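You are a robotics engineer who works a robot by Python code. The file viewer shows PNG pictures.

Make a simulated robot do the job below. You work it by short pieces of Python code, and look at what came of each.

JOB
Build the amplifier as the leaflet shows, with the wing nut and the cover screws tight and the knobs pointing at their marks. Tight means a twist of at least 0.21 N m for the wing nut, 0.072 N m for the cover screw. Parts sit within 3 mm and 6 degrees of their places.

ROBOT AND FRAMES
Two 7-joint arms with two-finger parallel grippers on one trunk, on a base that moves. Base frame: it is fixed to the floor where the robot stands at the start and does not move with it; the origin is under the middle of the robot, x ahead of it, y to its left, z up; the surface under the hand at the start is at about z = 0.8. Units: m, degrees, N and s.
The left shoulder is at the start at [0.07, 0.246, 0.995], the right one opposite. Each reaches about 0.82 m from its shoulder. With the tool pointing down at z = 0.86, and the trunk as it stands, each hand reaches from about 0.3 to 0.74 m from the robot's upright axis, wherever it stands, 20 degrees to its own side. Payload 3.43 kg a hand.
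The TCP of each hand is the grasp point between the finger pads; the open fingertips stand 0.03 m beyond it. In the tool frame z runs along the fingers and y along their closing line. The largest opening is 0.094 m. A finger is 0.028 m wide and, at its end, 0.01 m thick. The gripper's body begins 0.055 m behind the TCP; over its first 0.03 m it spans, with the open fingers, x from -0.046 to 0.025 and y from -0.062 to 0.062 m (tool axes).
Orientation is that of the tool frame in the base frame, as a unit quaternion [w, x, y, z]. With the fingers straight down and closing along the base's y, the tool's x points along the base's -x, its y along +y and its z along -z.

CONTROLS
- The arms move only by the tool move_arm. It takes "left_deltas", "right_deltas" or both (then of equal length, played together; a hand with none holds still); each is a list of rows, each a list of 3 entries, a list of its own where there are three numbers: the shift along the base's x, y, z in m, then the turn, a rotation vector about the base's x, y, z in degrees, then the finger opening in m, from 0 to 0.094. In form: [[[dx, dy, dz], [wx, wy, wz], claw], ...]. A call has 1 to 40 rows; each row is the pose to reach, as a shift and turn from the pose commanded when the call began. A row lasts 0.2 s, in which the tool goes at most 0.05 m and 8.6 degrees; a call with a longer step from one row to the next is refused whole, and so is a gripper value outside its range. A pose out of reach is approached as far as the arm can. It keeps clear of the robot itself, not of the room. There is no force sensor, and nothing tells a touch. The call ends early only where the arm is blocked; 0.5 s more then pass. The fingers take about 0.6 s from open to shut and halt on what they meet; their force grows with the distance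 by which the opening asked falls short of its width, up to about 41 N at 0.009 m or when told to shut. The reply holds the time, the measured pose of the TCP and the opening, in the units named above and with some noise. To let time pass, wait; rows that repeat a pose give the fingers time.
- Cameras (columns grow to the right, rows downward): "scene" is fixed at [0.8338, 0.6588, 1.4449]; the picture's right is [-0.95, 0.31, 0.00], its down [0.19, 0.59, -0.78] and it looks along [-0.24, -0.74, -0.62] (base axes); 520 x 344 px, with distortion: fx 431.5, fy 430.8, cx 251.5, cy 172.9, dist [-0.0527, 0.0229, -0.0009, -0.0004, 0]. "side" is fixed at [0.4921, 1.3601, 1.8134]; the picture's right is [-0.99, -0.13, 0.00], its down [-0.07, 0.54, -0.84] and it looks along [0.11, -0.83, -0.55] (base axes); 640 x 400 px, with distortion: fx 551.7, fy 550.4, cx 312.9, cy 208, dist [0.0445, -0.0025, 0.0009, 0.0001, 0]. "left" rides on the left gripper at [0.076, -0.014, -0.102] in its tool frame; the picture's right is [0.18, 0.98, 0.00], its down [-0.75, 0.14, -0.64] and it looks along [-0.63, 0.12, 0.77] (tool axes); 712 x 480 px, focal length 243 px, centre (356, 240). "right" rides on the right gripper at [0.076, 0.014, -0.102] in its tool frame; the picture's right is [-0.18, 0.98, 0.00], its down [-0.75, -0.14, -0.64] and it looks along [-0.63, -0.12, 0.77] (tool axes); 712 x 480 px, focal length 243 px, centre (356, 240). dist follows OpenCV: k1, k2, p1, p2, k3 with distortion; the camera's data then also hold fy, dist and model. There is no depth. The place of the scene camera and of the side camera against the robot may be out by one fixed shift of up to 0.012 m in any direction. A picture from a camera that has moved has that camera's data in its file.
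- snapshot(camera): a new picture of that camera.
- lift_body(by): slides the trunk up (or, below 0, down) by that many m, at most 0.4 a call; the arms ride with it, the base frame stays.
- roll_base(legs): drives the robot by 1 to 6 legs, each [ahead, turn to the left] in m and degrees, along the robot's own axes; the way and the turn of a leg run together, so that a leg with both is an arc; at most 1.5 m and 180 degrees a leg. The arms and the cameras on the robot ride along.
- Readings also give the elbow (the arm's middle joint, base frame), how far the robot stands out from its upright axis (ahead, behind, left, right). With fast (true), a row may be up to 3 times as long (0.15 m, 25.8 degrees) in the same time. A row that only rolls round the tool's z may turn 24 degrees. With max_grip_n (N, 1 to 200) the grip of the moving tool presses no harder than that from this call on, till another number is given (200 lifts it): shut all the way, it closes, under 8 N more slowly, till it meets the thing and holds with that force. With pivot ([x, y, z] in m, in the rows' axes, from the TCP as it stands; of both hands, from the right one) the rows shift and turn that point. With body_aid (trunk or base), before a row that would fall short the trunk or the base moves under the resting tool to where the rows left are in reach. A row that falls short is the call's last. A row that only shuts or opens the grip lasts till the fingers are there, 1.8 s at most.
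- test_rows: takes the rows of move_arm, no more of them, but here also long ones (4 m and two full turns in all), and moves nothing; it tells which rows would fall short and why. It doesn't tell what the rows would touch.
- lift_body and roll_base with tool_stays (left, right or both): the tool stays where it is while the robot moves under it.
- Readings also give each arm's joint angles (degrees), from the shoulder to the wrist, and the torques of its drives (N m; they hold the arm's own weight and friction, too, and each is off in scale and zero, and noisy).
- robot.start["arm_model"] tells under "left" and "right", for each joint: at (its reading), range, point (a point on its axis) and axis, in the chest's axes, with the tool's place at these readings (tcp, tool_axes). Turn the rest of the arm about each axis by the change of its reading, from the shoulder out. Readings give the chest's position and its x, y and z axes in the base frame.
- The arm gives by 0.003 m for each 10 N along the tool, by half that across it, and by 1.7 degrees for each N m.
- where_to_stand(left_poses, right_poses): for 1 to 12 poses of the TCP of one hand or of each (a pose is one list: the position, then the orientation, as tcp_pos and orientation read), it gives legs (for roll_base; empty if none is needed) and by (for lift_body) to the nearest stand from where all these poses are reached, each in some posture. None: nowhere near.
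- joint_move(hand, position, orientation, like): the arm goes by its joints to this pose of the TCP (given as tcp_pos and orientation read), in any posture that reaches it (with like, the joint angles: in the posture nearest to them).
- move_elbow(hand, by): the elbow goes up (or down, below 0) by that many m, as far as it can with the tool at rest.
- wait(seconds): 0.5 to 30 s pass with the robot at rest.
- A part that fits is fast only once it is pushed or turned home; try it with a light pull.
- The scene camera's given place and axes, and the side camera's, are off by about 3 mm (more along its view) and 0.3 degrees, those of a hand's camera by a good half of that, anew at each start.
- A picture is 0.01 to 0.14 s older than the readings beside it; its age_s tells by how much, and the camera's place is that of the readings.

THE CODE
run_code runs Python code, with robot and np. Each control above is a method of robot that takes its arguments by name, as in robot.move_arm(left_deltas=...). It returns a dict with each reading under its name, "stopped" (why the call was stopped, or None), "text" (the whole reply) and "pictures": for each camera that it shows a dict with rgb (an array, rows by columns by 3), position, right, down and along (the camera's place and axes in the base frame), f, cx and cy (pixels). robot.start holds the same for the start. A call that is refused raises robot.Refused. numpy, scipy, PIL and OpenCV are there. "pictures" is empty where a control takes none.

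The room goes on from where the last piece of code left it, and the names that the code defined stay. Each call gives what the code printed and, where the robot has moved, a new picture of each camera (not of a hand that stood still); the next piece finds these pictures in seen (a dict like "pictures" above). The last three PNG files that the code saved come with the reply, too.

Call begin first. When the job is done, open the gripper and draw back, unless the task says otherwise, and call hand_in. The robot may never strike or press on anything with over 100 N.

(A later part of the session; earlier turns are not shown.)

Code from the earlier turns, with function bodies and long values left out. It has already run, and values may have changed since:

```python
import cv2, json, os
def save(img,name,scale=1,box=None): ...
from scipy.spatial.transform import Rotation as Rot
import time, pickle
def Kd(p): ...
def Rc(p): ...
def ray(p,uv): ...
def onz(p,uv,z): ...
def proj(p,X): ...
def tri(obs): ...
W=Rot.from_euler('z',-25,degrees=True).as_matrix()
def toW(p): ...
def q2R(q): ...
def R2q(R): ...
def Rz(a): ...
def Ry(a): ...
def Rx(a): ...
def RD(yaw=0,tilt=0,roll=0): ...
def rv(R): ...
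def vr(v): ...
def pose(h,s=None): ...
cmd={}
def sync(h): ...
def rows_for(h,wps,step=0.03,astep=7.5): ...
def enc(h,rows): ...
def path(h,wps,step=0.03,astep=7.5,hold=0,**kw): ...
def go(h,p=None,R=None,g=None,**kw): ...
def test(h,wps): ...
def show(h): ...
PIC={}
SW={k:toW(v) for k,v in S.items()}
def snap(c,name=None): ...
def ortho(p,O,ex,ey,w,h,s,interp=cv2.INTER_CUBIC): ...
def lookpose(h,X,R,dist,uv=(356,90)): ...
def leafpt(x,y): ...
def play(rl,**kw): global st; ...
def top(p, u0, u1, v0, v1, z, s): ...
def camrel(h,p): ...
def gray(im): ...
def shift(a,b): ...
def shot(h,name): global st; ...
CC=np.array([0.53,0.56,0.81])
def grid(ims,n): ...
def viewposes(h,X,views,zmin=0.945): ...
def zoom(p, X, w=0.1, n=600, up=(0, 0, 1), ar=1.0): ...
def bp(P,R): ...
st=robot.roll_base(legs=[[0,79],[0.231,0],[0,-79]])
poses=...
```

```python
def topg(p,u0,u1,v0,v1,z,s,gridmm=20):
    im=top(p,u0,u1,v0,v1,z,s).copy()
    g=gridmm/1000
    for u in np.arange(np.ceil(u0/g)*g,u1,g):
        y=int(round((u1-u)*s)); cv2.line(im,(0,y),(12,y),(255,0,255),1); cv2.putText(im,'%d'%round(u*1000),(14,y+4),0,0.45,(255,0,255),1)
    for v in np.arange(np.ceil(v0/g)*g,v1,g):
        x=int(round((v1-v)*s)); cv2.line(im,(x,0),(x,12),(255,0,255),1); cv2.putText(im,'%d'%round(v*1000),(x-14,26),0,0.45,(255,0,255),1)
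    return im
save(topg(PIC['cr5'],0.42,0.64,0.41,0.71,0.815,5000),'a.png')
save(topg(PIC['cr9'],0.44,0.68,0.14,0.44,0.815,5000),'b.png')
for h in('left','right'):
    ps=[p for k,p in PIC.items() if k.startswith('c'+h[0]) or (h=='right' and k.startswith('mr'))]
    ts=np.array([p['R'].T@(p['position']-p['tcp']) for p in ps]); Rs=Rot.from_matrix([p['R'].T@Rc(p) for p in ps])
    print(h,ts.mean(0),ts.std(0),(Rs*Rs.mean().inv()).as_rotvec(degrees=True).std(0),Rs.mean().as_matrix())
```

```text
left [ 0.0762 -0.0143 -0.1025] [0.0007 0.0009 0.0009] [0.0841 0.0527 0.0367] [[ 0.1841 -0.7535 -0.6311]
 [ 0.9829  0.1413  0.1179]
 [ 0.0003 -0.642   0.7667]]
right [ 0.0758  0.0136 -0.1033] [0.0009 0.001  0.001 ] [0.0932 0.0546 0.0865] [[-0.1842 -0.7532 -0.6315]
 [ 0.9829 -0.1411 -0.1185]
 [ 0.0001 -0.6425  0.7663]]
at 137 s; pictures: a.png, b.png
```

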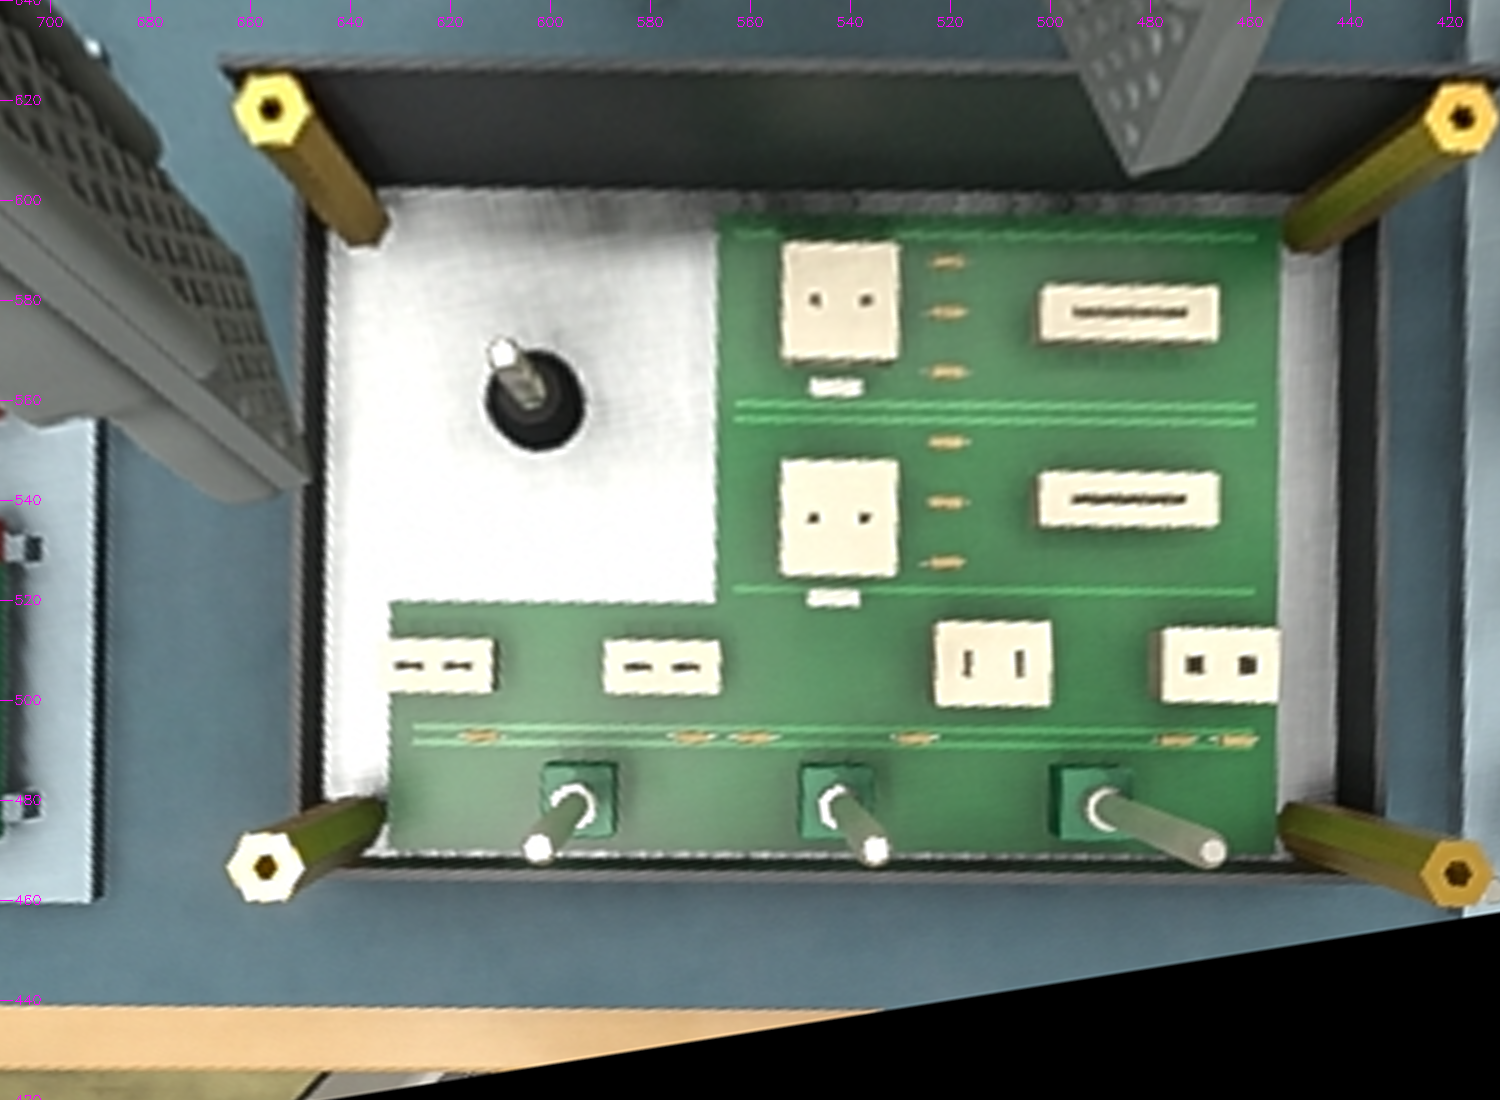

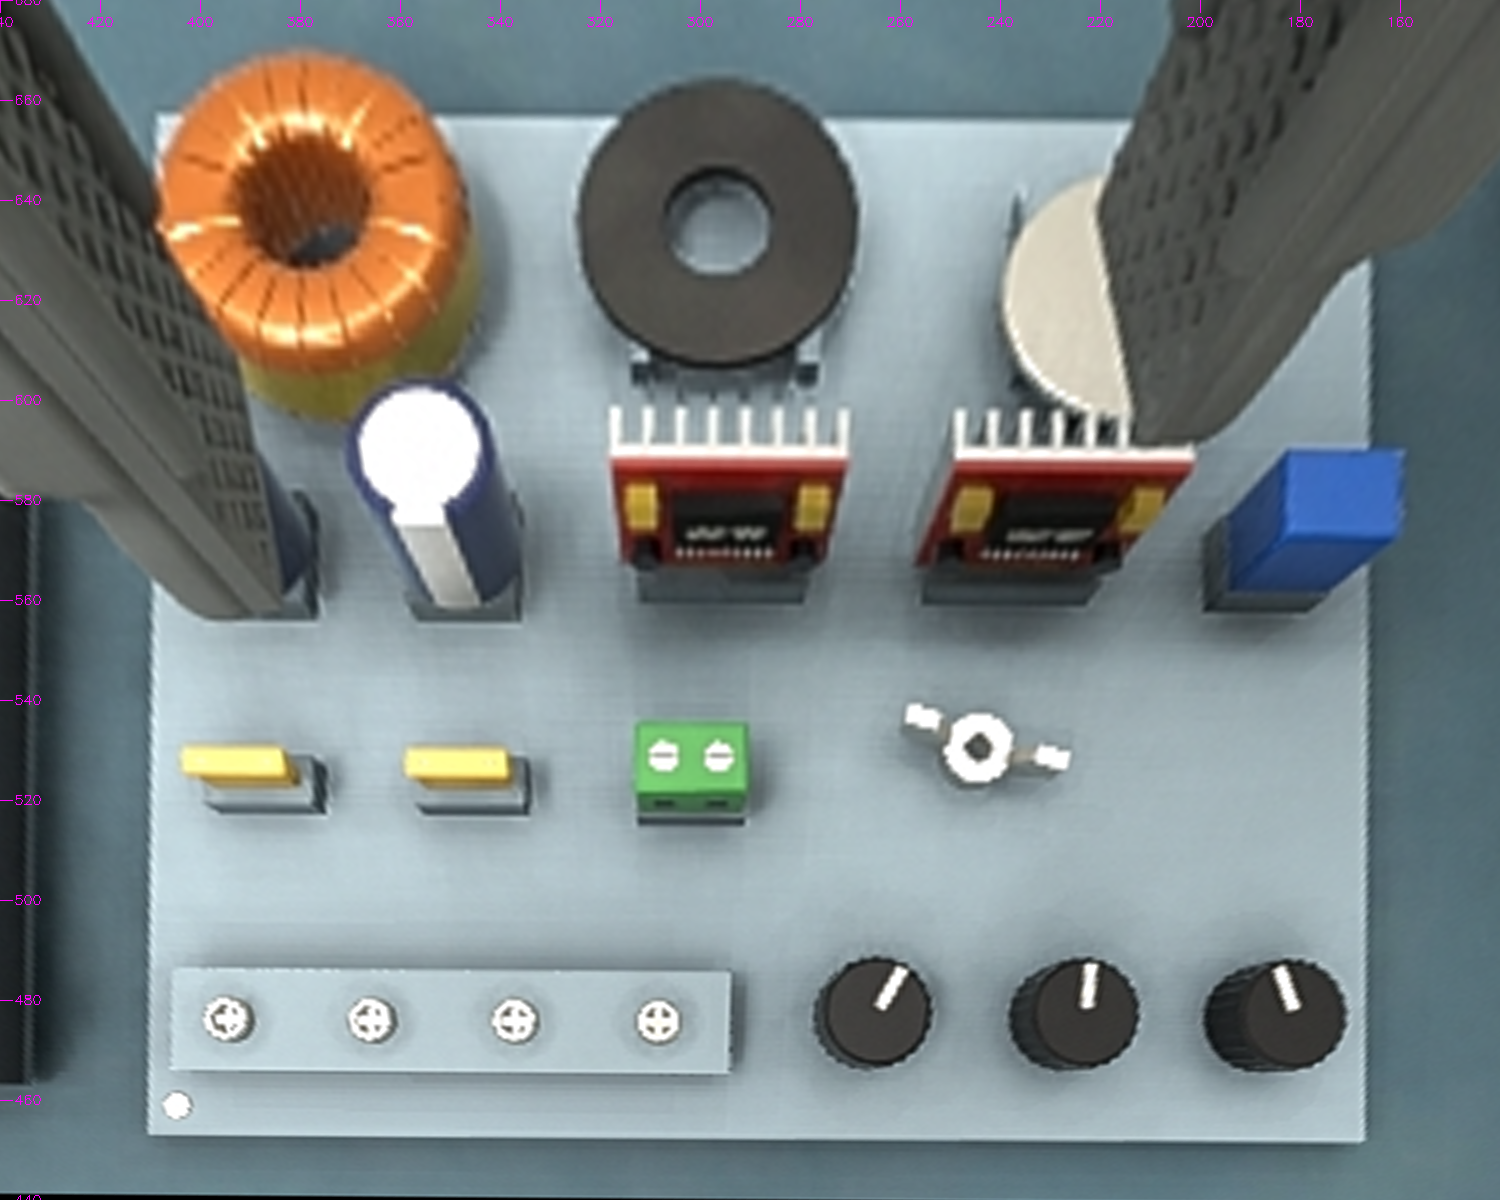

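```python
SC=3000.
def patch(p,X,hu,hv,s=SC):
    nu=int(round(hu*s));nv=int(round(hv*s))
    return ortho(p,[X[0]+nu/s,X[1]+nv/s,X[2]],[0,-1,0],[-1,0,0],(2*nv+1.01)/s,(2*nu+1.01)/s,s)
def match(p,X,tm,search=0.004):
    nu=(tm.shape[0]-1)//2;nv=(tm.shape[1]-1)//2;k=int(search*SC)
    uv=proj(p,X)[0]
    if not(6<uv[0]<p['rgb'].shape[1]-6 and 6<uv[1]<p['rgb'].shape[0]-6) or (np.array(X)-p['position'])@p['along']<0.02: return None,-1
    im=patch(p,X,(nu+k)/SC,(nv+k)/SC)
    m=cv2.matchTemplate(im.astype('f4'),tm.astype('f4'),cv2.TM_CCOEFF_NORMED)
    i,j=np.unravel_index(m.argmax(),m.shape)
    if i in(0,2*k) or j in(0,2*k): return None,-1
    f=lambda a,b,c:0.5*(a-c)/(a-2*b+c-1e-9)
    di=f(*m[i-1:i+2,j]);dj=f(*m[i,j-1:j+2])
    return np.array(X)+np.array([-(i+di-k),-(j+dj-k),0])/SC,float(m[i,j])
picksC={'sCapA':(841,300,10,10),'sCapB':(839,518,10,10),'sModA':(1131,313,4.5,16),'sModB':(1129,499,4.5,16),'sF1':(434,665,4.5,10),'sF2':(662,667,4.5,10),'sRel':(994,663,7,10),'sTer':(1221,665,6,10),
'pRL':(270,109,4.5,4.5),'pRR':(1463,118,4.5,4.5),'pFL':(266,867,4.5,4.5),'pFR':(1459,874,4.5,4.5),'sh1':(538,848,3.2,3.2),'sh2':(875,849,3.2,3.2),'sh3':(1213,850,3.2,3.2),'bolt':(504,353,3.2,3.2),
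'r1':(947,262,4,6),'r2':(946,313,4,6),'r3':(946,372,4,6),'r4':(946,442,4,6),'r5':(946,502,4,6),'r6':(944,563,4,6),'r7':(480,736,4,7),'r8':(720,737,4,12),'r9':(913,738,4,7),'r10':(1207,740,4,11),'pcbC':(716,602,5,5)}
picksM={'sc1':(227,1018,5.5,5.5),'sc2':(371,1019,5.5,5.5),'sc3':(514,1020,5.5,5.5),'sc4':(658,1021,5.5,5.5),'ms1':(177,1105,4,4),'k1':(878,1011,11,11),'k2':(1086,1012,11,11),'k3':(1293,1012,11,11),'wn':(978,747,6,6),'ter':(691,756,6,10),'fu1':(235,760,3.5,11),'fu2':(457,760,3.5,11),'cap2':(421,452,13,13),'rel':(1345,493,9,12),'pad':(719,222,14,14),'mod1':(731,435,6,22),'matFL':(149,1134,4,4),'matFR':(1365,1141,4,4)}
VN=[k for k in PIC if k[:2] in('cl','cr','mr')]+['c0','m0']
LM={}
for picks,rn,u1,v1 in[(picksC,'cr5',0.64,0.71),(picksM,'cr9',0.68,0.44)]:
    ref=PIC[rn]
    for n,(x,y,hu,hv) in picks.items():
        X0=np.array([u1-y/5000,v1-x/5000,0.815]); best=None
        for z in np.arange(0.79,0.89,0.004):
            X=ref['position']+(X0-ref['position'])*(z-ref['position'][2])/(0.815-ref['position'][2])
            tm=patch(ref,X,hu/1000,hv/1000)
            sc=sorted([match(PIC[k],X,tm,0.002)[1] for k in VN if k!=rn])[::-1]
            s=np.sum(np.clip(np.array(sc)-0.6,0,1))
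            if best is None or s>best[0]: best=(s,X,tm)
        LM[n]=dict(X=best[1],tm=best[2],h=(hu/1000,hv/1000),ref=rn,uv=proj(ref,best[1])[0])
        print(n,best[1],round(best[0],2))
```

```text
sCapA [0.5781 0.5425 0.822 ] 3.67
sCapB [0.5357 0.5429 0.822 ] 4.38
sModA [0.5756 0.4861 0.822 ] 4.17
sModB [0.5394 0.4865 0.822 ] 4.0
sF1 [0.507  0.6226 0.818 ] 2.29
sF2 [0.5067 0.5773 0.822 ] 4.16
sRel [0.5075 0.5128 0.822 ] 4.85
sTer [0.5071 0.4686 0.822 ] 4.08
pRL [0.5986 0.6399 0.862 ] 2.34
pRR [0.5971 0.445  0.862 ] 2.11
pFL [0.4747 0.6406 0.862 ] 1.8
pFR [0.4736 0.4457 0.862 ] 2.47
sh1 [0.4804 0.594  0.878 ] 1.9
sh2 [0.4802 0.5432 0.878 ] 2.72
sh3 [0.4801 0.4922 0.878 ] 2.58
bolt [0.5687 0.6087 0.818 ] 1.18
r1 [0.5879 0.5204 0.814 ] 2.96
r2 [0.5777 0.5206 0.814 ] 2.85
r3 [0.5658 0.5206 0.814 ] 3.96
r4 [0.5518 0.5206 0.814 ] 4.14
r5 [0.5397 0.5206 0.814 ] 3.74
r6 [0.5275 0.521  0.814 ] 3.24
r7 [0.4924 0.6149 0.81  ] 0.96
r8 [0.4925 0.566  0.814 ] 1.9
r9 [0.4923 0.5272 0.814 ] 3.69
r10 [0.4919 0.4682 0.814 ] 2.19
pcbC [0.5196 0.5668 0.814 ] 4.28
sc1 [0.4765 0.395  0.814 ] 0.51
sc2 [0.476 0.365 0.818] 0.29
sc3 [0.4758 0.3368 0.818 ] 0.43
sc4 [0.4756 0.3083 0.818 ] 0.43
ms1 [0.4589 0.4085 0.806 ] 1.12
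k1 [0.4773 0.2655 0.822 ] 1.19
k2 [0.4771 0.2251 0.822 ] 1.34
k3 [0.4771 0.1849 0.822 ] 1.57
wn [0.5309 0.2442 0.814 ] 3.84
ter [0.5234 0.3018 0.834 ] 3.54
fu1 [0.526  0.3903 0.822 ] 1.42
fu2 [0.5249 0.3464 0.826 ] 2.13
cap2 [0.5706 0.3479 0.85  ] 3.42
rel [0.5697 0.1837 0.838 ] 2.0
pad [0.6363 0.2962 0.814 ] 3.13
mod1 [0.5735 0.295  0.85  ] 3.03
matFL [0.453  0.4125 0.81  ] 2.31
matFR [0.4515 0.1619 0.806 ] 1.92
at 137 s; pictures: none, as the robot has not moved
```

```python
from scipy.optimize import least_squares
from scipy.sparse import lil_matrix
NOM={}
for h in('left','right'):
    ps=[p for k,p in PIC.items() if k.startswith('c'+h[0]) or (h=='right' and k.startswith('mr'))]
    NOM[h]=(np.mean([p['R'].T@(p['position']-p['tcp']) for p in ps],0),Rot.from_matrix([p['R'].T@Rc(p) for p in ps]).mean().as_matrix())
def handof(k): return 'left' if k[:2] in('cl','c0') else 'right'
def orth(M): return Rot.from_matrix(M).as_matrix()
def toolmeas(p,h):
    Rt=orth(Rc(p))@NOM[h][1].T; Pt=p['position']-Rt@NOM[h][0]
    return (Pt+p['tcp'])/2, vr(rv(p['R']@Rt.T)*0.4)@Rt
HE={h:[NOM[h][0].copy(),NOM[h][1].copy(),242.6,355.5,239.5] for h in NOM}
def mkcam(rgb,h,P,R,he=None):
    t,C,f,cx,cy=he or HE[h]; M=R@C
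    return dict(rgb=rgb,position=P+R@t,right=M[:,0],down=M[:,1],along=M[:,2],f=f,cx=cx,cy=cy,P=P,Rt=R,hand=h)
V={}
for k in VN:
    h=handof(k); P,R=toolmeas(PIC[k],h); V[k]=dict(h=h,P0=P,R0=R,cam=mkcam(PIC[k]['rgb'],h,P,R))
LM['bolt']['X']=onz(PIC['cr5'],LM['bolt']['uv'],0.854)
def blur(a,s=1.2): return cv2.GaussianBlur(a.astype('f4'),(0,0),s)
def match(p,X,tm,search=0.004):
    nu=(tm.shape[0]-1)//2;nv=(tm.shape[1]-1)//2;k=int(search*SC)
    uv=proj(p,X)[0]
    if not(6<uv[0]<p['rgb'].shape[1]-6 and 6<uv[1]<p['rgb'].shape[0]-6) or (np.array(X)-p['position'])@p['along']<0.02: return None,-1
    im=blur(patch(p,X,(nu+k)/SC,(nv+k)/SC),1.5)
    m=cv2.matchTemplate(im,tm,cv2.TM_CCOEFF_NORMED)
    i,j=np.unravel_index(m.argmax(),m.shape)
    if i in(0,2*k) or j in(0,2*k): return None,-1
    f=lambda a,b,c:0.5*(a-c)/(a-2*b+c-1e-9)
    di=f(*m[i-1:i+2,j]);dj=f(*m[i,j-1:j+2])
    return np.array(X)+np.array([-(i+di-k),-(j+dj-k),0])/SC,float(m[i,j])
def mktm(cam,X,hh): return blur(patch(cam,X,hh[0]+0.002,hh[1]+0.002),1.5)[6:-6,6:-6].copy()
def collect(search,thr=0.8):
    obs=[]
    for n,l in LM.items():
        ref=V[l['ref']]['cam']; l['tm']=mktm(ref,onz(ref,l['uv'],l['X'][2]),l['h'])
        for k,v in V.items():
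            Y,s=match(v['cam'],l['X'],l['tm'],search)
            if s>thr: obs.append((k,n,proj(v['cam'],Y)[0],s))
    return obs
def BA(obs,sigP=0.0006,sigR=0.06):
    vk=list(V); ln=list(LM); nv=len(vk); nl=len(ln)
    vi=np.array([vk.index(o[0]) for o in obs]); li=np.array([ln.index(o[1]) for o in obs]); uv=np.array([o[2] for o in obs])
    hi=np.array([0 if V[k]['h']=='left' else 1 for k in vk]); P0=np.array([V[k]['P0'] for k in vk]); R0=np.array([V[k]['R0'] for k in vk]); X0=np.array([LM[n]['X'] for n in ln])
    def unpack(x):
        he=x[:18].reshape(2,9); pv=x[18:18+6*nv].reshape(nv,6); X=X0+x[18+6*nv:].reshape(nl,3)/1000
        t=np.array([NOM[h][0] for h in('left','right')])+he[:,:3]/1000; C=vr(he[:,3:6]*0.1)@np.array([NOM[h][1] for h in('left','right')])
        I=np.array([242.6,355.5,239.5])+he[:,6:]
        return he,pv,X,t,C,I,P0+pv[:,:3]/1000,vr(pv[:,3:]*0.1)@R0
    def fun(x):
        he,pv,X,t,C,I,P,R=unpack(x)
        cp=P+np.einsum('nij,nj->ni',R,t[hi]); M=R@C[hi]
        Xc=np.einsum('ni,nij->nj',X[li]-cp[vi],M[vi]); II=I[hi[vi]]
        e=(Xc[:,:2]/Xc[:,2:]*II[:,:1]+II[:,1:]-uv)
        fun.e=e
        e=e/0.25; nrm=np.linalg.norm(e,axis=1,keepdims=True); e=e*np.sqrt(4*np.log1p(nrm**2/4)/(nrm**2+1e-12))
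        return np.concatenate([e.ravel(),(he/np.array([2,2,2,3,3,3,0.5,0.5,0.5])).ravel(),(pv/np.array([sigP*1000]*3+[sigR*10]*3)).ravel(),x[18+6*nv:]/30])
    r=least_squares(fun,np.zeros(18+6*nv+3*nl),method='trf',max_nfev=40)
    fun(r.x); he,pv,X,t,C,I,P,R=unpack(r.x)
    sd=np.sqrt(np.diag(np.linalg.inv(r.jac.T@r.jac)))
    for i,h in enumerate(('left','right')): HE[h]=[t[i],C[i],*I[i]]; print(h,he[i],'sd',sd[i*9:i*9+9])
    for i,k in enumerate(vk): V[k]['cam']=mkcam(V[k]['cam']['rgb'],V[k]['h'],P[i],R[i]); V[k]['pv']=pv[i]
    for i,n in enumerate(ln): LM[n]['X']=X[i]; LM[n]['n']=int((li==i).sum()); LM[n]['sd']=sd[18+6*nv+3*i:][:3]
    print('nobs',len(obs),'median px',np.median(np.linalg.norm(fun.e,axis=1)),'pose corr std',pv.std(0))
t0=time.time()
obs=collect(0.005); BA(obs); print(time.time()-t0)
obs=collect(0.002); BA(obs)
for n,l in LM.items(): print(n,np.round(l['X']*1000,1),l['n'],np.round(l['sd'],2))
for k,v in V.items(): print(k,np.round(v['pv'],1))
```

```text
left [-1.1471  0.7375  1.4668  0.1125  1.2863 -1.7942  0.164  -0.0214  0.0697] sd [0.2506 0.2378 0.5953 0.4128 0.5498 0.4793 0.2446 0.1447 0.245 ]
right [-0.4172 -0.3195  1.5874  0.8921 -0.8822  2.6412  0.3282 -0.0394  0.2123] sd [0.229  0.2172 0.5751 0.3473 0.4965 0.4515 0.2116 0.1329 0.225 ]
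nobs 725 median px 0.11647311993639324 pose corr std [0.3998 0.3522 0.3775 0.2155 0.2367 0.3156]
11.782561779022217
left [-1.1462  0.7718  1.4385  0.2201  1.4469 -1.7308  0.2197 -0.0223  0.015 ] sd [0.2506 0.2373 0.5958 0.4025 0.5391 0.4742 0.2454 0.143  0.2405]
right [-0.4092 -0.3156  1.5959  0.9181 -0.9457  2.6711  0.3231 -0.0424  0.2322] sd [0.2295 0.2171 0.5774 0.3455 0.4938 0.4486 0.2141 0.1324 0.2246]
nobs 723 median px 0.11382432405289612 pose corr std [0.4048 0.3529 0.3656 0.2282 0.2269 0.3134]
sCapA [578.3 541.5 821.2] 26 [0.17 0.17 0.53]
sCapB [536.2 542.  821.2] 27 [0.16 0.16 0.53]
sModA [575.5 485.5 821.3] 25 [0.16 0.16 0.53]
sModB [539.6 485.9 821.3] 24 [0.15 0.16 0.52]
sF1 [508.2 620.2 821.2] 21 [0.19 0.21 0.54]
sF2 [507.6 576.2 821.2] 24 [0.17 0.18 0.53]
sRel [508.  512.2 821.3] 28 [0.15 0.16 0.52]
sTer [507.4 468.3 821.3] 20 [0.15 0.16 0.52]
pRL [598.4 637.5 862.2] 14 [0.23 0.24 0.55]
pRR [596.2 445.2 862.3] 21 [0.17 0.17 0.52]
pFL [476.3 638.6 862.2] 15 [0.2  0.23 0.54]
pFR [474.2 446.5 862.3] 11 [0.16 0.19 0.53]
sh1 [481.6 592.6 878.6] 17 [0.18 0.19 0.54]
sh2 [481.2 542.7 878.6] 20 [0.16 0.16 0.52]
sh3 [480.8 492.5 878.7] 17 [0.16 0.16 0.52]
bolt [561.1 601.5 852.9] 12 [0.22 0.22 0.65]
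r1 [587.7 519.7 814.3] 26 [0.17 0.17 0.53]
r2 [577.5 519.9 814.4] 27 [0.17 0.16 0.53]
r3 [565.7 520.1 814.3] 28 [0.16 0.16 0.53]
r4 [551.8 520.2 814.4] 28 [0.16 0.16 0.53]
r5 [539.9 520.  814.4] 27 [0.16 0.16 0.53]
r6 [527.7 520.4 814.3] 28 [0.15 0.16 0.52]
r7 [493.9 612.9 813. ] 8 [0.2  0.24 0.82]
r8 [493.5 565.  814.3] 13 [0.17 0.18 0.61]
r9 [493.  527.1 814.4] 23 [0.16 0.16 0.54]
r10 [492.3 468.6 814.7] 19 [0.16 0.16 0.53]
pcbC [520.5 565.9 812.1] 21 [0.17 0.19 0.55]
sc1 [477.7 391.5 819.2] 3 [0.2  0.36 0.88]
sc2 [477.3 363.2 820. ] 2 [0.22 0.51 1.52]
sc3 [477.  335.5 820.1] 3 [0.21 0.27 1.05]
sc4 [476.7 307.6 820.1] 3 [0.23 0.25 1.05]
ms1 [460.8 406.7 806.7] 6 [0.18 0.2  0.55]
k1 [478.4 264.9 821.6] 5 [0.24 0.27 0.64]
k2 [478.1 224.7 821.7] 6 [0.25 0.32 0.64]
k3 [477.8 184.9 821.8] 6 [0.28 0.39 0.65]
wn [531.3 243.8 814.4] 17 [0.23 0.26 0.55]
ter [524.6 301.1 832.4] 17 [0.2  0.22 0.53]
fu1 [525.7 386.8 827.3] 6 [0.19 0.22 0.61]
fu2 [525.4 344.9 827.5] 7 [0.2  0.21 0.59]
cap2 [570.6 346.2 851.3] 21 [0.18 0.19 0.53]
rel [569.8 183.5 838.1] 8 [0.31 0.39 0.64]
pad [636.8 295.1 813.7] 13 [0.31 0.25 0.65]
mod1 [572.9 294.1 851.3] 12 [0.22 0.23 0.57]
matFL [454.8 412.6 806.4] 10 [0.18 0.19 0.54]
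matFR [452.2 162.7 806.6] 8 [0.3  0.41 0.63]
cl0 [ 0.1  0.  -0.9 -0.1  0.1  0.2]
cl1 [ 0.3 -0.3  0.3 -0.  -0.5 -0.3]
cl2 [ 0.3  0.1  0.1 -0.4  0.1  0.8]
cl3 [ 0.4  0.4 -0.7  0.4  0.3  0.4]
cl4 [-0.2 -0.1 -0.3  0.1 -0.2 -0.5]
cl5 [ 0.2  0.3  0.3 -0.1 -0.2 -0.1]
cl6 [-0.2  0.1 -0.1  0.3  0.1 -0.1]
cl7 [ 0.5 -0.   0.3 -0.4 -0.3 -0.1]
cl8 [ 0.3 -0.6 -0.2 -0.1  0.1 -0.1]
cl9 [ 0.7  0.6  0.7  0.1 -0.3  0.4]
cl10 [-0.4 -0.3  0.1  0.4  0.3 -1. ]
mr0 [-0.4 -0.2 -0.1 -0.4  0.1 -0.1]
mr1 [ 0.3  0.4  0.5  0.1 -0.   0.2]
mr2 [-0.1  0.4 -0.3 -0.2 -0.1  0.1]
mr3 [ 0.2 -0.6  0.7 -0.  -0.1  0.2]
mr4 [-0.1  0.3  0.3  0.1 -0.2 -0.1]
mr5 [-0.2 -0.2 -0.2  0.   0.1 -0.4]
mr6 [ 0.3 -0.2 -0.4 -0.1 -0.2 -0. ]
mr7 [-0.2  0.6  0.1  0.4 -0.   0.5]
mr8 [-0.  0. -0.  0.  0.  0.]
cr0 [-1.  -1.  -0.2 -0.   0.3 -0. ]
cr1 [-0.4  0.3 -0.1 -0.2  0.1 -0.5]
cr2 [ 0.   0.2 -0.2  0.3 -0.   0. ]
cr3 [ 0.1  0.2  0.  -0.2  0.  -0.3]
cr4 [-0.9  0.6  0.2  0.1  0.4  0.1]
cr5 [ 0.  -0.2 -0.2 -0.5  0.2 -0.1]
cr6 [-0.4  0.  -0.4  0.1  0.4  0.3]
cr7 [-0.8 -0.1  0.3  0.   0.3  0. ]
cr8 [ 0.4 -0.3 -0.2  0.2 -0.   0.2]
cr9 [ 0.1 -0.2 -0.2  0.2 -0.1  0. ]
cr10 [ 0.5  0.2  0.5  0.1 -0.5 -0.1]
cr11 [ 0.6  0.  -0.  -0.2 -0.1 -0.1]
c0 [0.  0.  0.6 0.  0.  0.2]
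m0 [-0.1 -0.3  0.2  0.  -0.2 -0.1]
at 137 s; pictures: none, as the robot has not moved
```

```python
from scipy.ndimage import map_coordinates, gaussian_filter1d
def samp(p,X):
    uv=proj(p,X.reshape(-1,3)); im=p['rgb'].astype('f4')
    out=np.stack([map_coordinates(im[...,c],[uv[:,1],uv[:,0]],order=1,cval=np.nan) for c in range(3)],-1)
    return out.reshape(X.shape[:-1]+(3,))
def circ_edges(p,c,r,w=0.002,angs=None,minG=8):
    angs=np.radians(np.arange(0,360,6)) if angs is None else np.radians(angs)
    rr=r+np.linspace(-w,w,41); d=np.stack([np.cos(angs),np.sin(angs),0*angs],-1)
    X=np.array(c)+d[:,None,:]*rr[None,:,None]; I=samp(p,X)
    out=[]
    for a in range(len(angs)):
        if np.isnan(I[a]).any(): continue
        g=np.linalg.norm(gaussian_filter1d(I[a],0.0004/(rr[1]-rr[0]),axis=0,order=1,mode='nearest'),axis=1)/((rr[1]-rr[0])*1000)
        k=g.argmax()
        if 2<k<38 and g[k]>minG:
            dk=0.5*(g[k-1]-g[k+1])/(g[k-1]-2*g[k]+g[k+1]); out.append(np.array(c)+d[a]*(rr[k]+dk*(rr[1]-rr[0])))
    return np.array(out).reshape(-1,3)
def fitcirc(cams,c,r,w=0.002,fixz=False,fixr=False,angs=None,it=3,minG=8):
    x=np.array([*c,r],float)
    for _ in range(it):
        O=[];Dd=[]
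        for p in cams:
            E=circ_edges(p,x[:3],x[3],w,angs,minG); O+=[p['position']]*len(E); Dd+=list(E-p['position'])
        O=np.array(O);Dd=np.array(Dd)
        def f(y):
            z=c[2] if fixz else y[2]; rad=r if fixr else y[3]
            Q=O+Dd*((z-O[:,2])/Dd[:,2])[:,None]
            return np.concatenate([(np.linalg.norm(Q[:,:2]-y[:2],axis=1)-rad)*1000,[(y[2]-z)*1000,(y[3]-rad)*1000]])
        s=least_squares(f,x,loss='cauchy',f_scale=0.15,x_scale=0.001); x=s.x; w=max(w*0.7,0.001)
    return np.round(x*1000,2),int((abs(s.fun)<0.3).sum()),len(O)
MV=[V[k]['cam'] for k in V if k[:2]=='mr' and k!='mr8' or k in('cr8','cr9','cr10','cr11','m0','cl10')]
print('pad outer',fitcirc(MV,[0.636,0.295,0.8137],0.028))
print('pad hole',fitcirc(MV,[0.636,0.295,0.8137],0.0105))
print('disc',fitcirc(MV,[0.622,0.215,0.8137],0.025,w=0.004))
print('wn hub',fitcirc(MV,[0.5313,0.2438,0.8144],0.007))
print('cap2',fitcirc(MV,[0.5706,0.3462,0.8513],0.0105))
print('cap1',fitcirc(MV,[0.571,0.386,0.8513],0.0105,w=0.004))
for k in('k1','k2','k3'): print(k,fitcirc(MV,LM[k]['X'],0.0105))
for k in('sc1','sc2','sc3','sc4'): print(k,fitcirc(MV,LM[k]['X'],0.0045,w=0.0012))
save(grid([zoom(V[k]['cam'],[0.63,0.37,0.82],0.1,500) for k in('mr2','mr3','mr5','cr8','cr10','cr11')],3),'a.png')
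save(grid([zoom(V[k]['cam'],[0.63,0.26,0.81],0.16,750,ar=0.6) for k in('mr1','mr3','mr6','cr8','cr10','cl10')],2),'b.png')
```

```text
pad outer (array([634.56, 295.43, 816.61,  28.35]), 480, 812)
pad hole (array([634.74, 295.36, 815.65,   9.98]), 540, 788)
disc (array([619.66, 215.23, 817.07,  23.96]), 540, 767)
wn hub (array([531.31, 243.71, 814.39,   6.59]), 653, 834)
cap2 (array([571.14, 346.56, 851.38,   9.99]), 677, 739)
cap1 (array([571.62, 388.6 , 851.33,  10.05]), 404, 633)
k1 (array([478.16, 265.52, 822.5 ,  10.49]), 431, 541)
k2 (array([477.71, 225.56, 822.49,  10.46]), 333, 470)
k3 (array([477.29, 185.39, 822.13,  10.43]), 319, 451)
sc1 (array([477.55, 391.51, 818.93,   3.53]), 228, 409)
sc2 (array([477.29, 363.64, 819.94,   3.87]), 409, 481)
sc3 (array([477.  , 335.59, 819.77,   3.87]), 417, 505)
sc4 (array([476.69, 307.61, 819.87,   3.83]), 459, 551)
at 137 s; pictures: a.png, b.png
```

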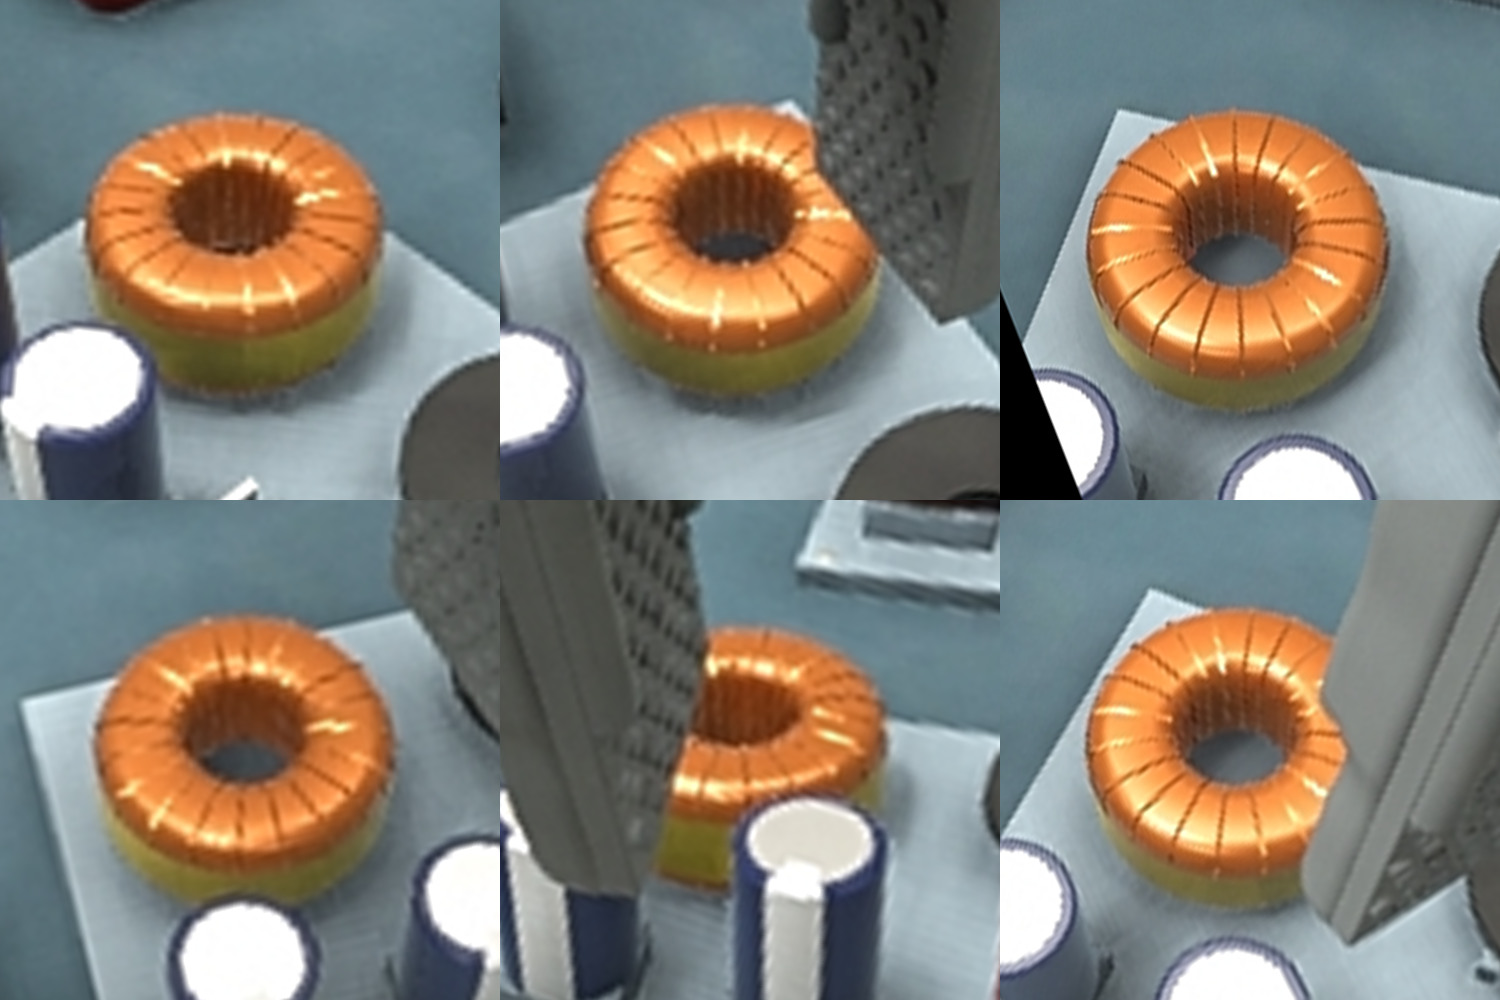

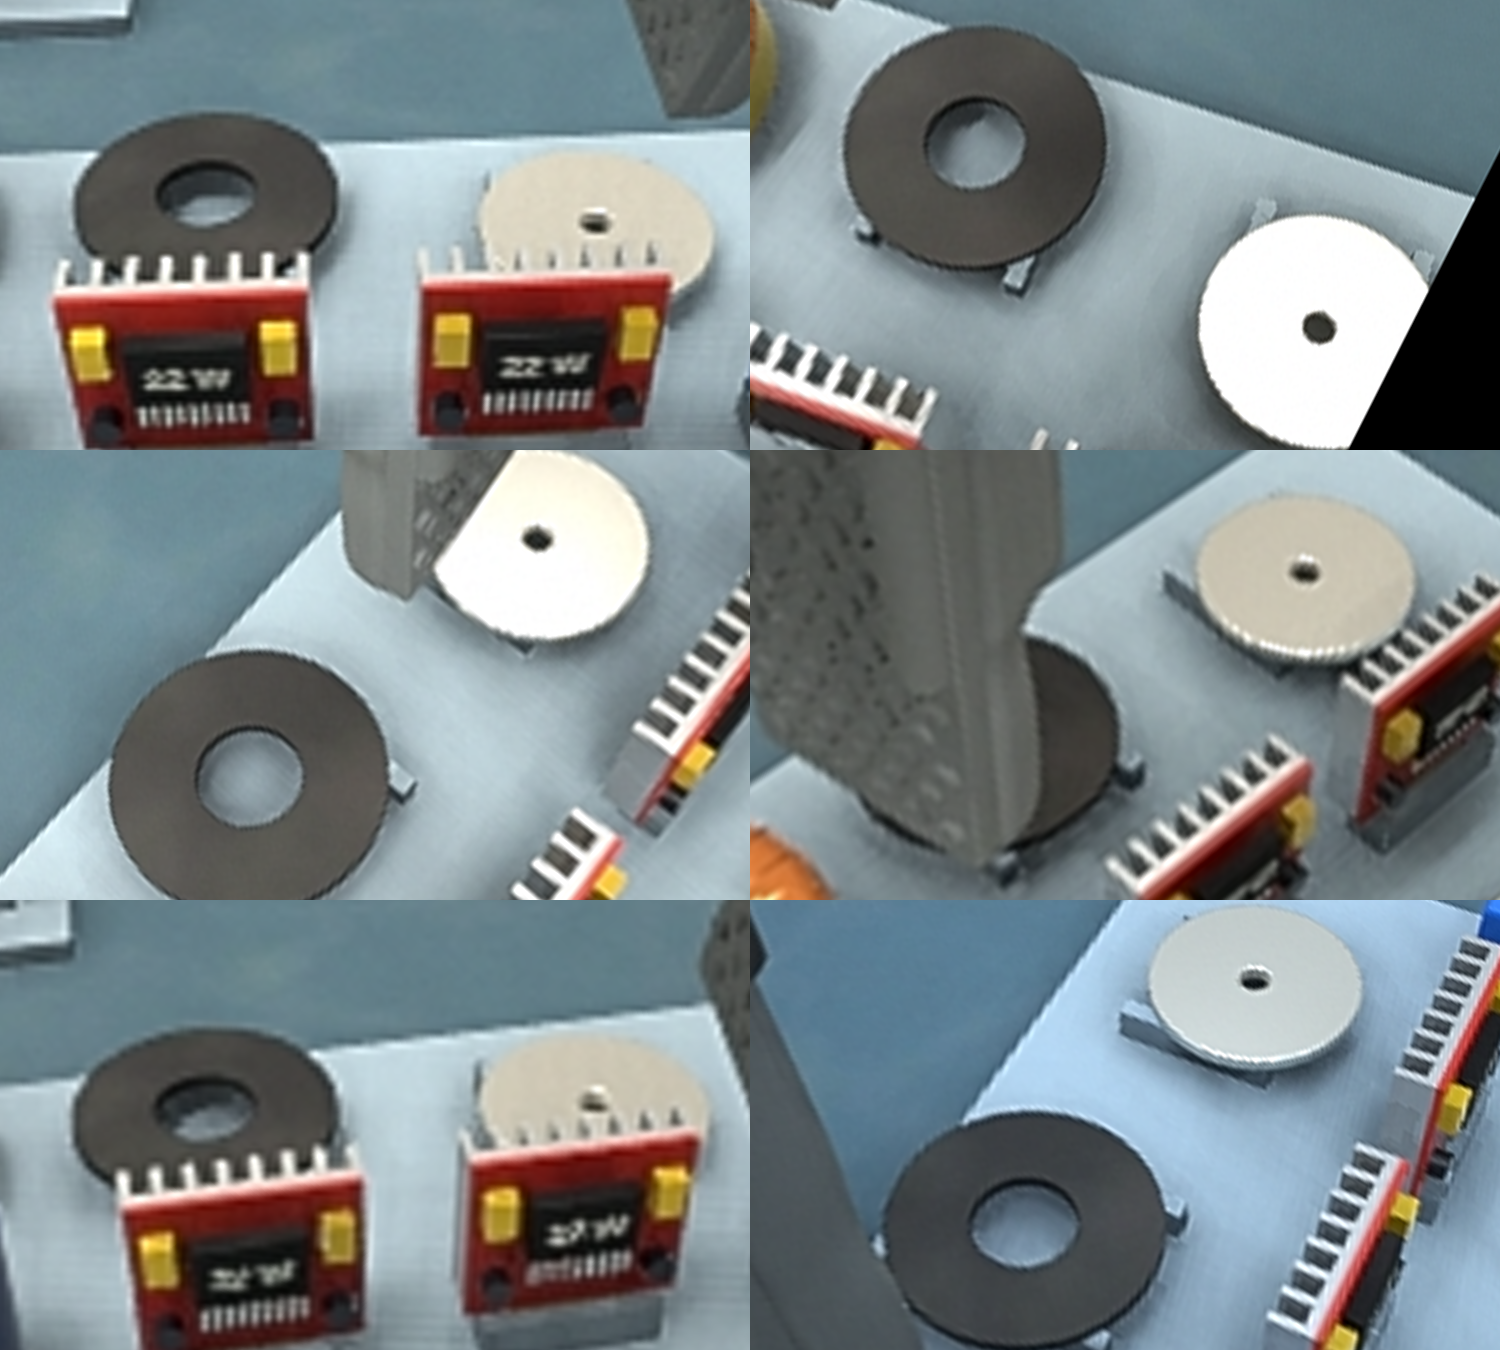

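```python
def toolcam(rgb,h): return mkcam(rgb,h,np.zeros(3),np.eye(3))
tc=toolcam(PIC['cr1']['rgb'],'right')
im=ortho(tc,[0.014,0.08,-0.06],[0,-1,0],[0,0,1],0.16,0.10,8000).copy()
for y in range(-70,80,10): x=int((0.08-y/1000)*8000); cv2.line(im,(x,0),(x,800),(255,0,255),1); cv2.putText(im,str(y),(x+2,12),0,0.45,(255,255,0),1)
for z in range(-50,40,10): x=int((0.06+z/1000)*8000); cv2.line(im,(0,x),(1280,x),(255,0,255),1); cv2.putText(im,str(z),(2,x-2),0,0.45,(255,255,0),1)
save(im,'a.png')
def drawc(im,p,c,r,f,col=(0,255,255)):
    a=np.radians(np.arange(0,361,5)); X=np.array(c)+r*np.stack([np.cos(a),np.sin(a),0*a],-1)
    cv2.polylines(im,[np.round(f(X)*16).astype('i4')],False,col,1,cv2.LINE_AA,4)
def boxpts(c,du,dv,z0,z1,yaw=0):
    Rm=Rz(yaw); P=[np.array([c[0],c[1],0])+Rm@np.array([a*du/2,b*dv/2,0]) for a,b in[(1,1),(1,-1),(-1,-1),(-1,1),(1,1)]]
    L=[np.array([q+[0,0,z] for q in P]) for z in(z0,z1)]
    return L+[np.array([q+[0,0,z0],q+[0,0,z1]]) for q in P[:4]]
def cpts(c,r):
    a=np.radians(np.arange(0,361,5)); return [np.array(c)+r*np.stack([np.cos(a),np.sin(a),0*a],-1)]
def zoomo(p,X,w=0.1,n=500,lines=(),up=(0,0,1),ar=1.0,col=(255,0,255),gain=1):
    X=np.array(X,float); d=X-p['position']; L=np.linalg.norm(d); d/=L
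    ex=np.cross(d,up); ex/=np.linalg.norm(ex); ey=np.cross(d,ex)
    im=zoom(p,X,w,n,up,ar).copy()
    if gain!=1: im=(255*(im/255.)**(1/gain)).astype('u1')
    for Q in lines:
        D=np.array(Q)-p['position']; uv=np.stack([D@ex/(D@d)*L+w/2,D@ey/(D@d)*L+w*ar/2],-1)*n/w
        cv2.polylines(im,[np.round(uv*16).astype('i4')],False,col,1,cv2.LINE_AA,4)
    return im
print(fitcirc(MV,[0.628,0.371,0.828],0.029,w=0.004))
print(fitcirc(MV,[0.628,0.371,0.828],0.029,w=0.004,angs=np.arange(120,241,4)))
print(fitcirc(MV,[0.628,0.371,0.812],0.029,w=0.003,angs=np.arange(120,241,4)))
```

```text
(array([627.45, 372.03, 831.57,  27.89]), 228, 716)
(array([635.54, 371.44, 829.96,  33.54]), 93, 388)
(array([627.45, 371.95, 812.91,  29.2 ]), 192, 367)
at 137 s; pictures: a.png
```

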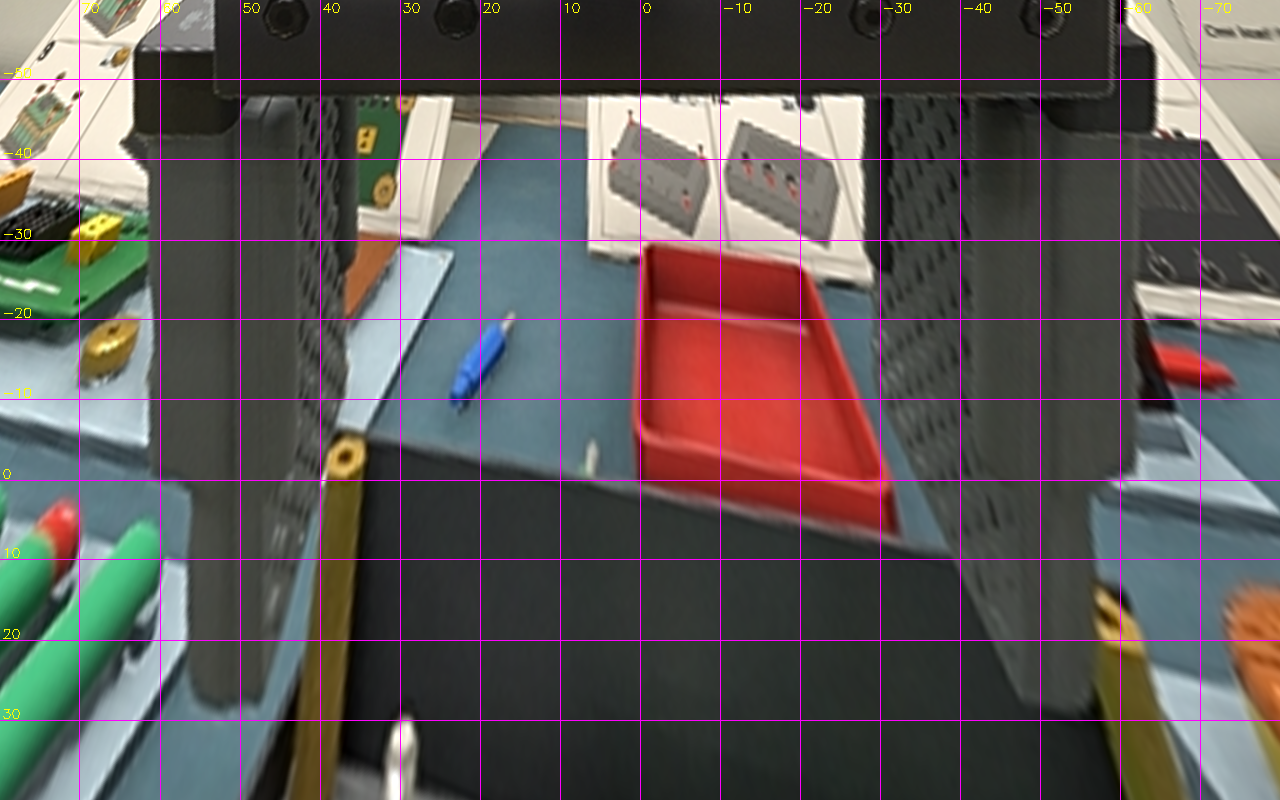

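```python
YAW=-0.64
def lookpose(h,X,R,dist,uv=(356,90)):
    t,C,f,cx,cy=HE[h]; d=np.array([(uv[0]-cx)/f,(uv[1]-cy)/f,1]);d/=np.linalg.norm(d)
    return np.array(X)-R@C@d*dist-R@t
R=RD(-80,65); P=lookpose('left',[0.53,0.50,0.97],R,0.23,(356,130)); print(P,P+R@HE['left'][0])
wp=[([0.5,0.80,1.05],RD(-40,30),None),(P,R,None)]
print(test('left',wp)); print(test('right',[([0.53,0.50,0.98],RD(90),None)]))
```

```text
[0.5137 0.6018 1.0342] [0.479  0.7209 1.0089]
every row is in reach
every row is in reach
at 137 s; pictures: scene, side
```

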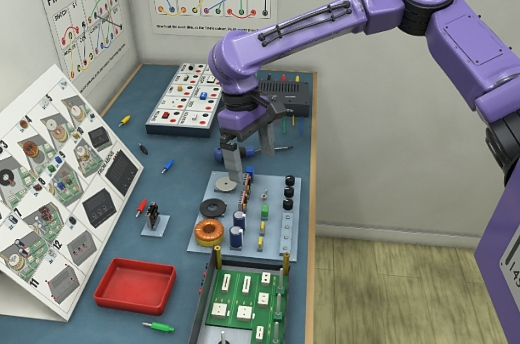

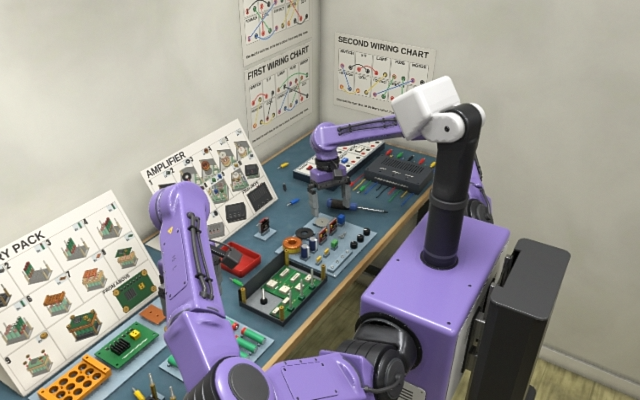

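```python
def cam(h,name=None,wait=True):
    global st
    if wait: st=robot.wait(seconds=0.5)
    p=snap(h); P,R=toolmeas(p,h); c=mkcam(p['rgb'],h,P,R); c['gap']=st[h+'_finger_gap']; c['cmd']=list(cmd[h])
    if name: CAMS[name]=c
    return c
CAMS={}
go('right',[0.53,0.48,0.98],RD(90),0.04,step=0.04)
path('left',wp,step=0.04)
cl=cam('left','fing1'); cr=cam('right','fing1r',False)
def toolview(c,P,R,plane,off,s=8000):
    if plane=='yz':
        im=ortho(c,P+R@np.array([off,0.07,-0.07]),R@np.array([0,-1.,0]),R[:,2],0.14,0.11,s).copy()
    else:
        im=ortho(c,P+R@np.array([0.07,off,-0.07]),R@np.array([-1.,0,0]),R[:,2],0.14,0.11,s).copy()
    for y in range(-60,70,10): x=int((0.07-y/1000)*s); cv2.line(im,(x,0),(x,2000),(255,0,255),1); cv2.putText(im,str(y),(x+2,12),0,0.45,(255,255,0),1)
    for z in range(-60,40,10): x=int((0.07+z/1000)*s); cv2.line(im,(0,x),(2000,x),(255,0,255),1); cv2.putText(im,str(z),(2,x-2),0,0.45,(255,255,0),1)
    return im
save(toolview(cl,cr['P'],cr['Rt'],'yz',-0.014),'a.png')
print(cr['gap'])
go('right',None,RD(0),None)
cl=cam('left','fing2'); cr=cam('right','fing2r',False)
save(toolview(cl,cr['P'],cr['Rt'],'xz',0.028),'b.png')
```

```text
0.0399
at 149 s; pictures: scene, right, left, side, a.png, b.png
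```

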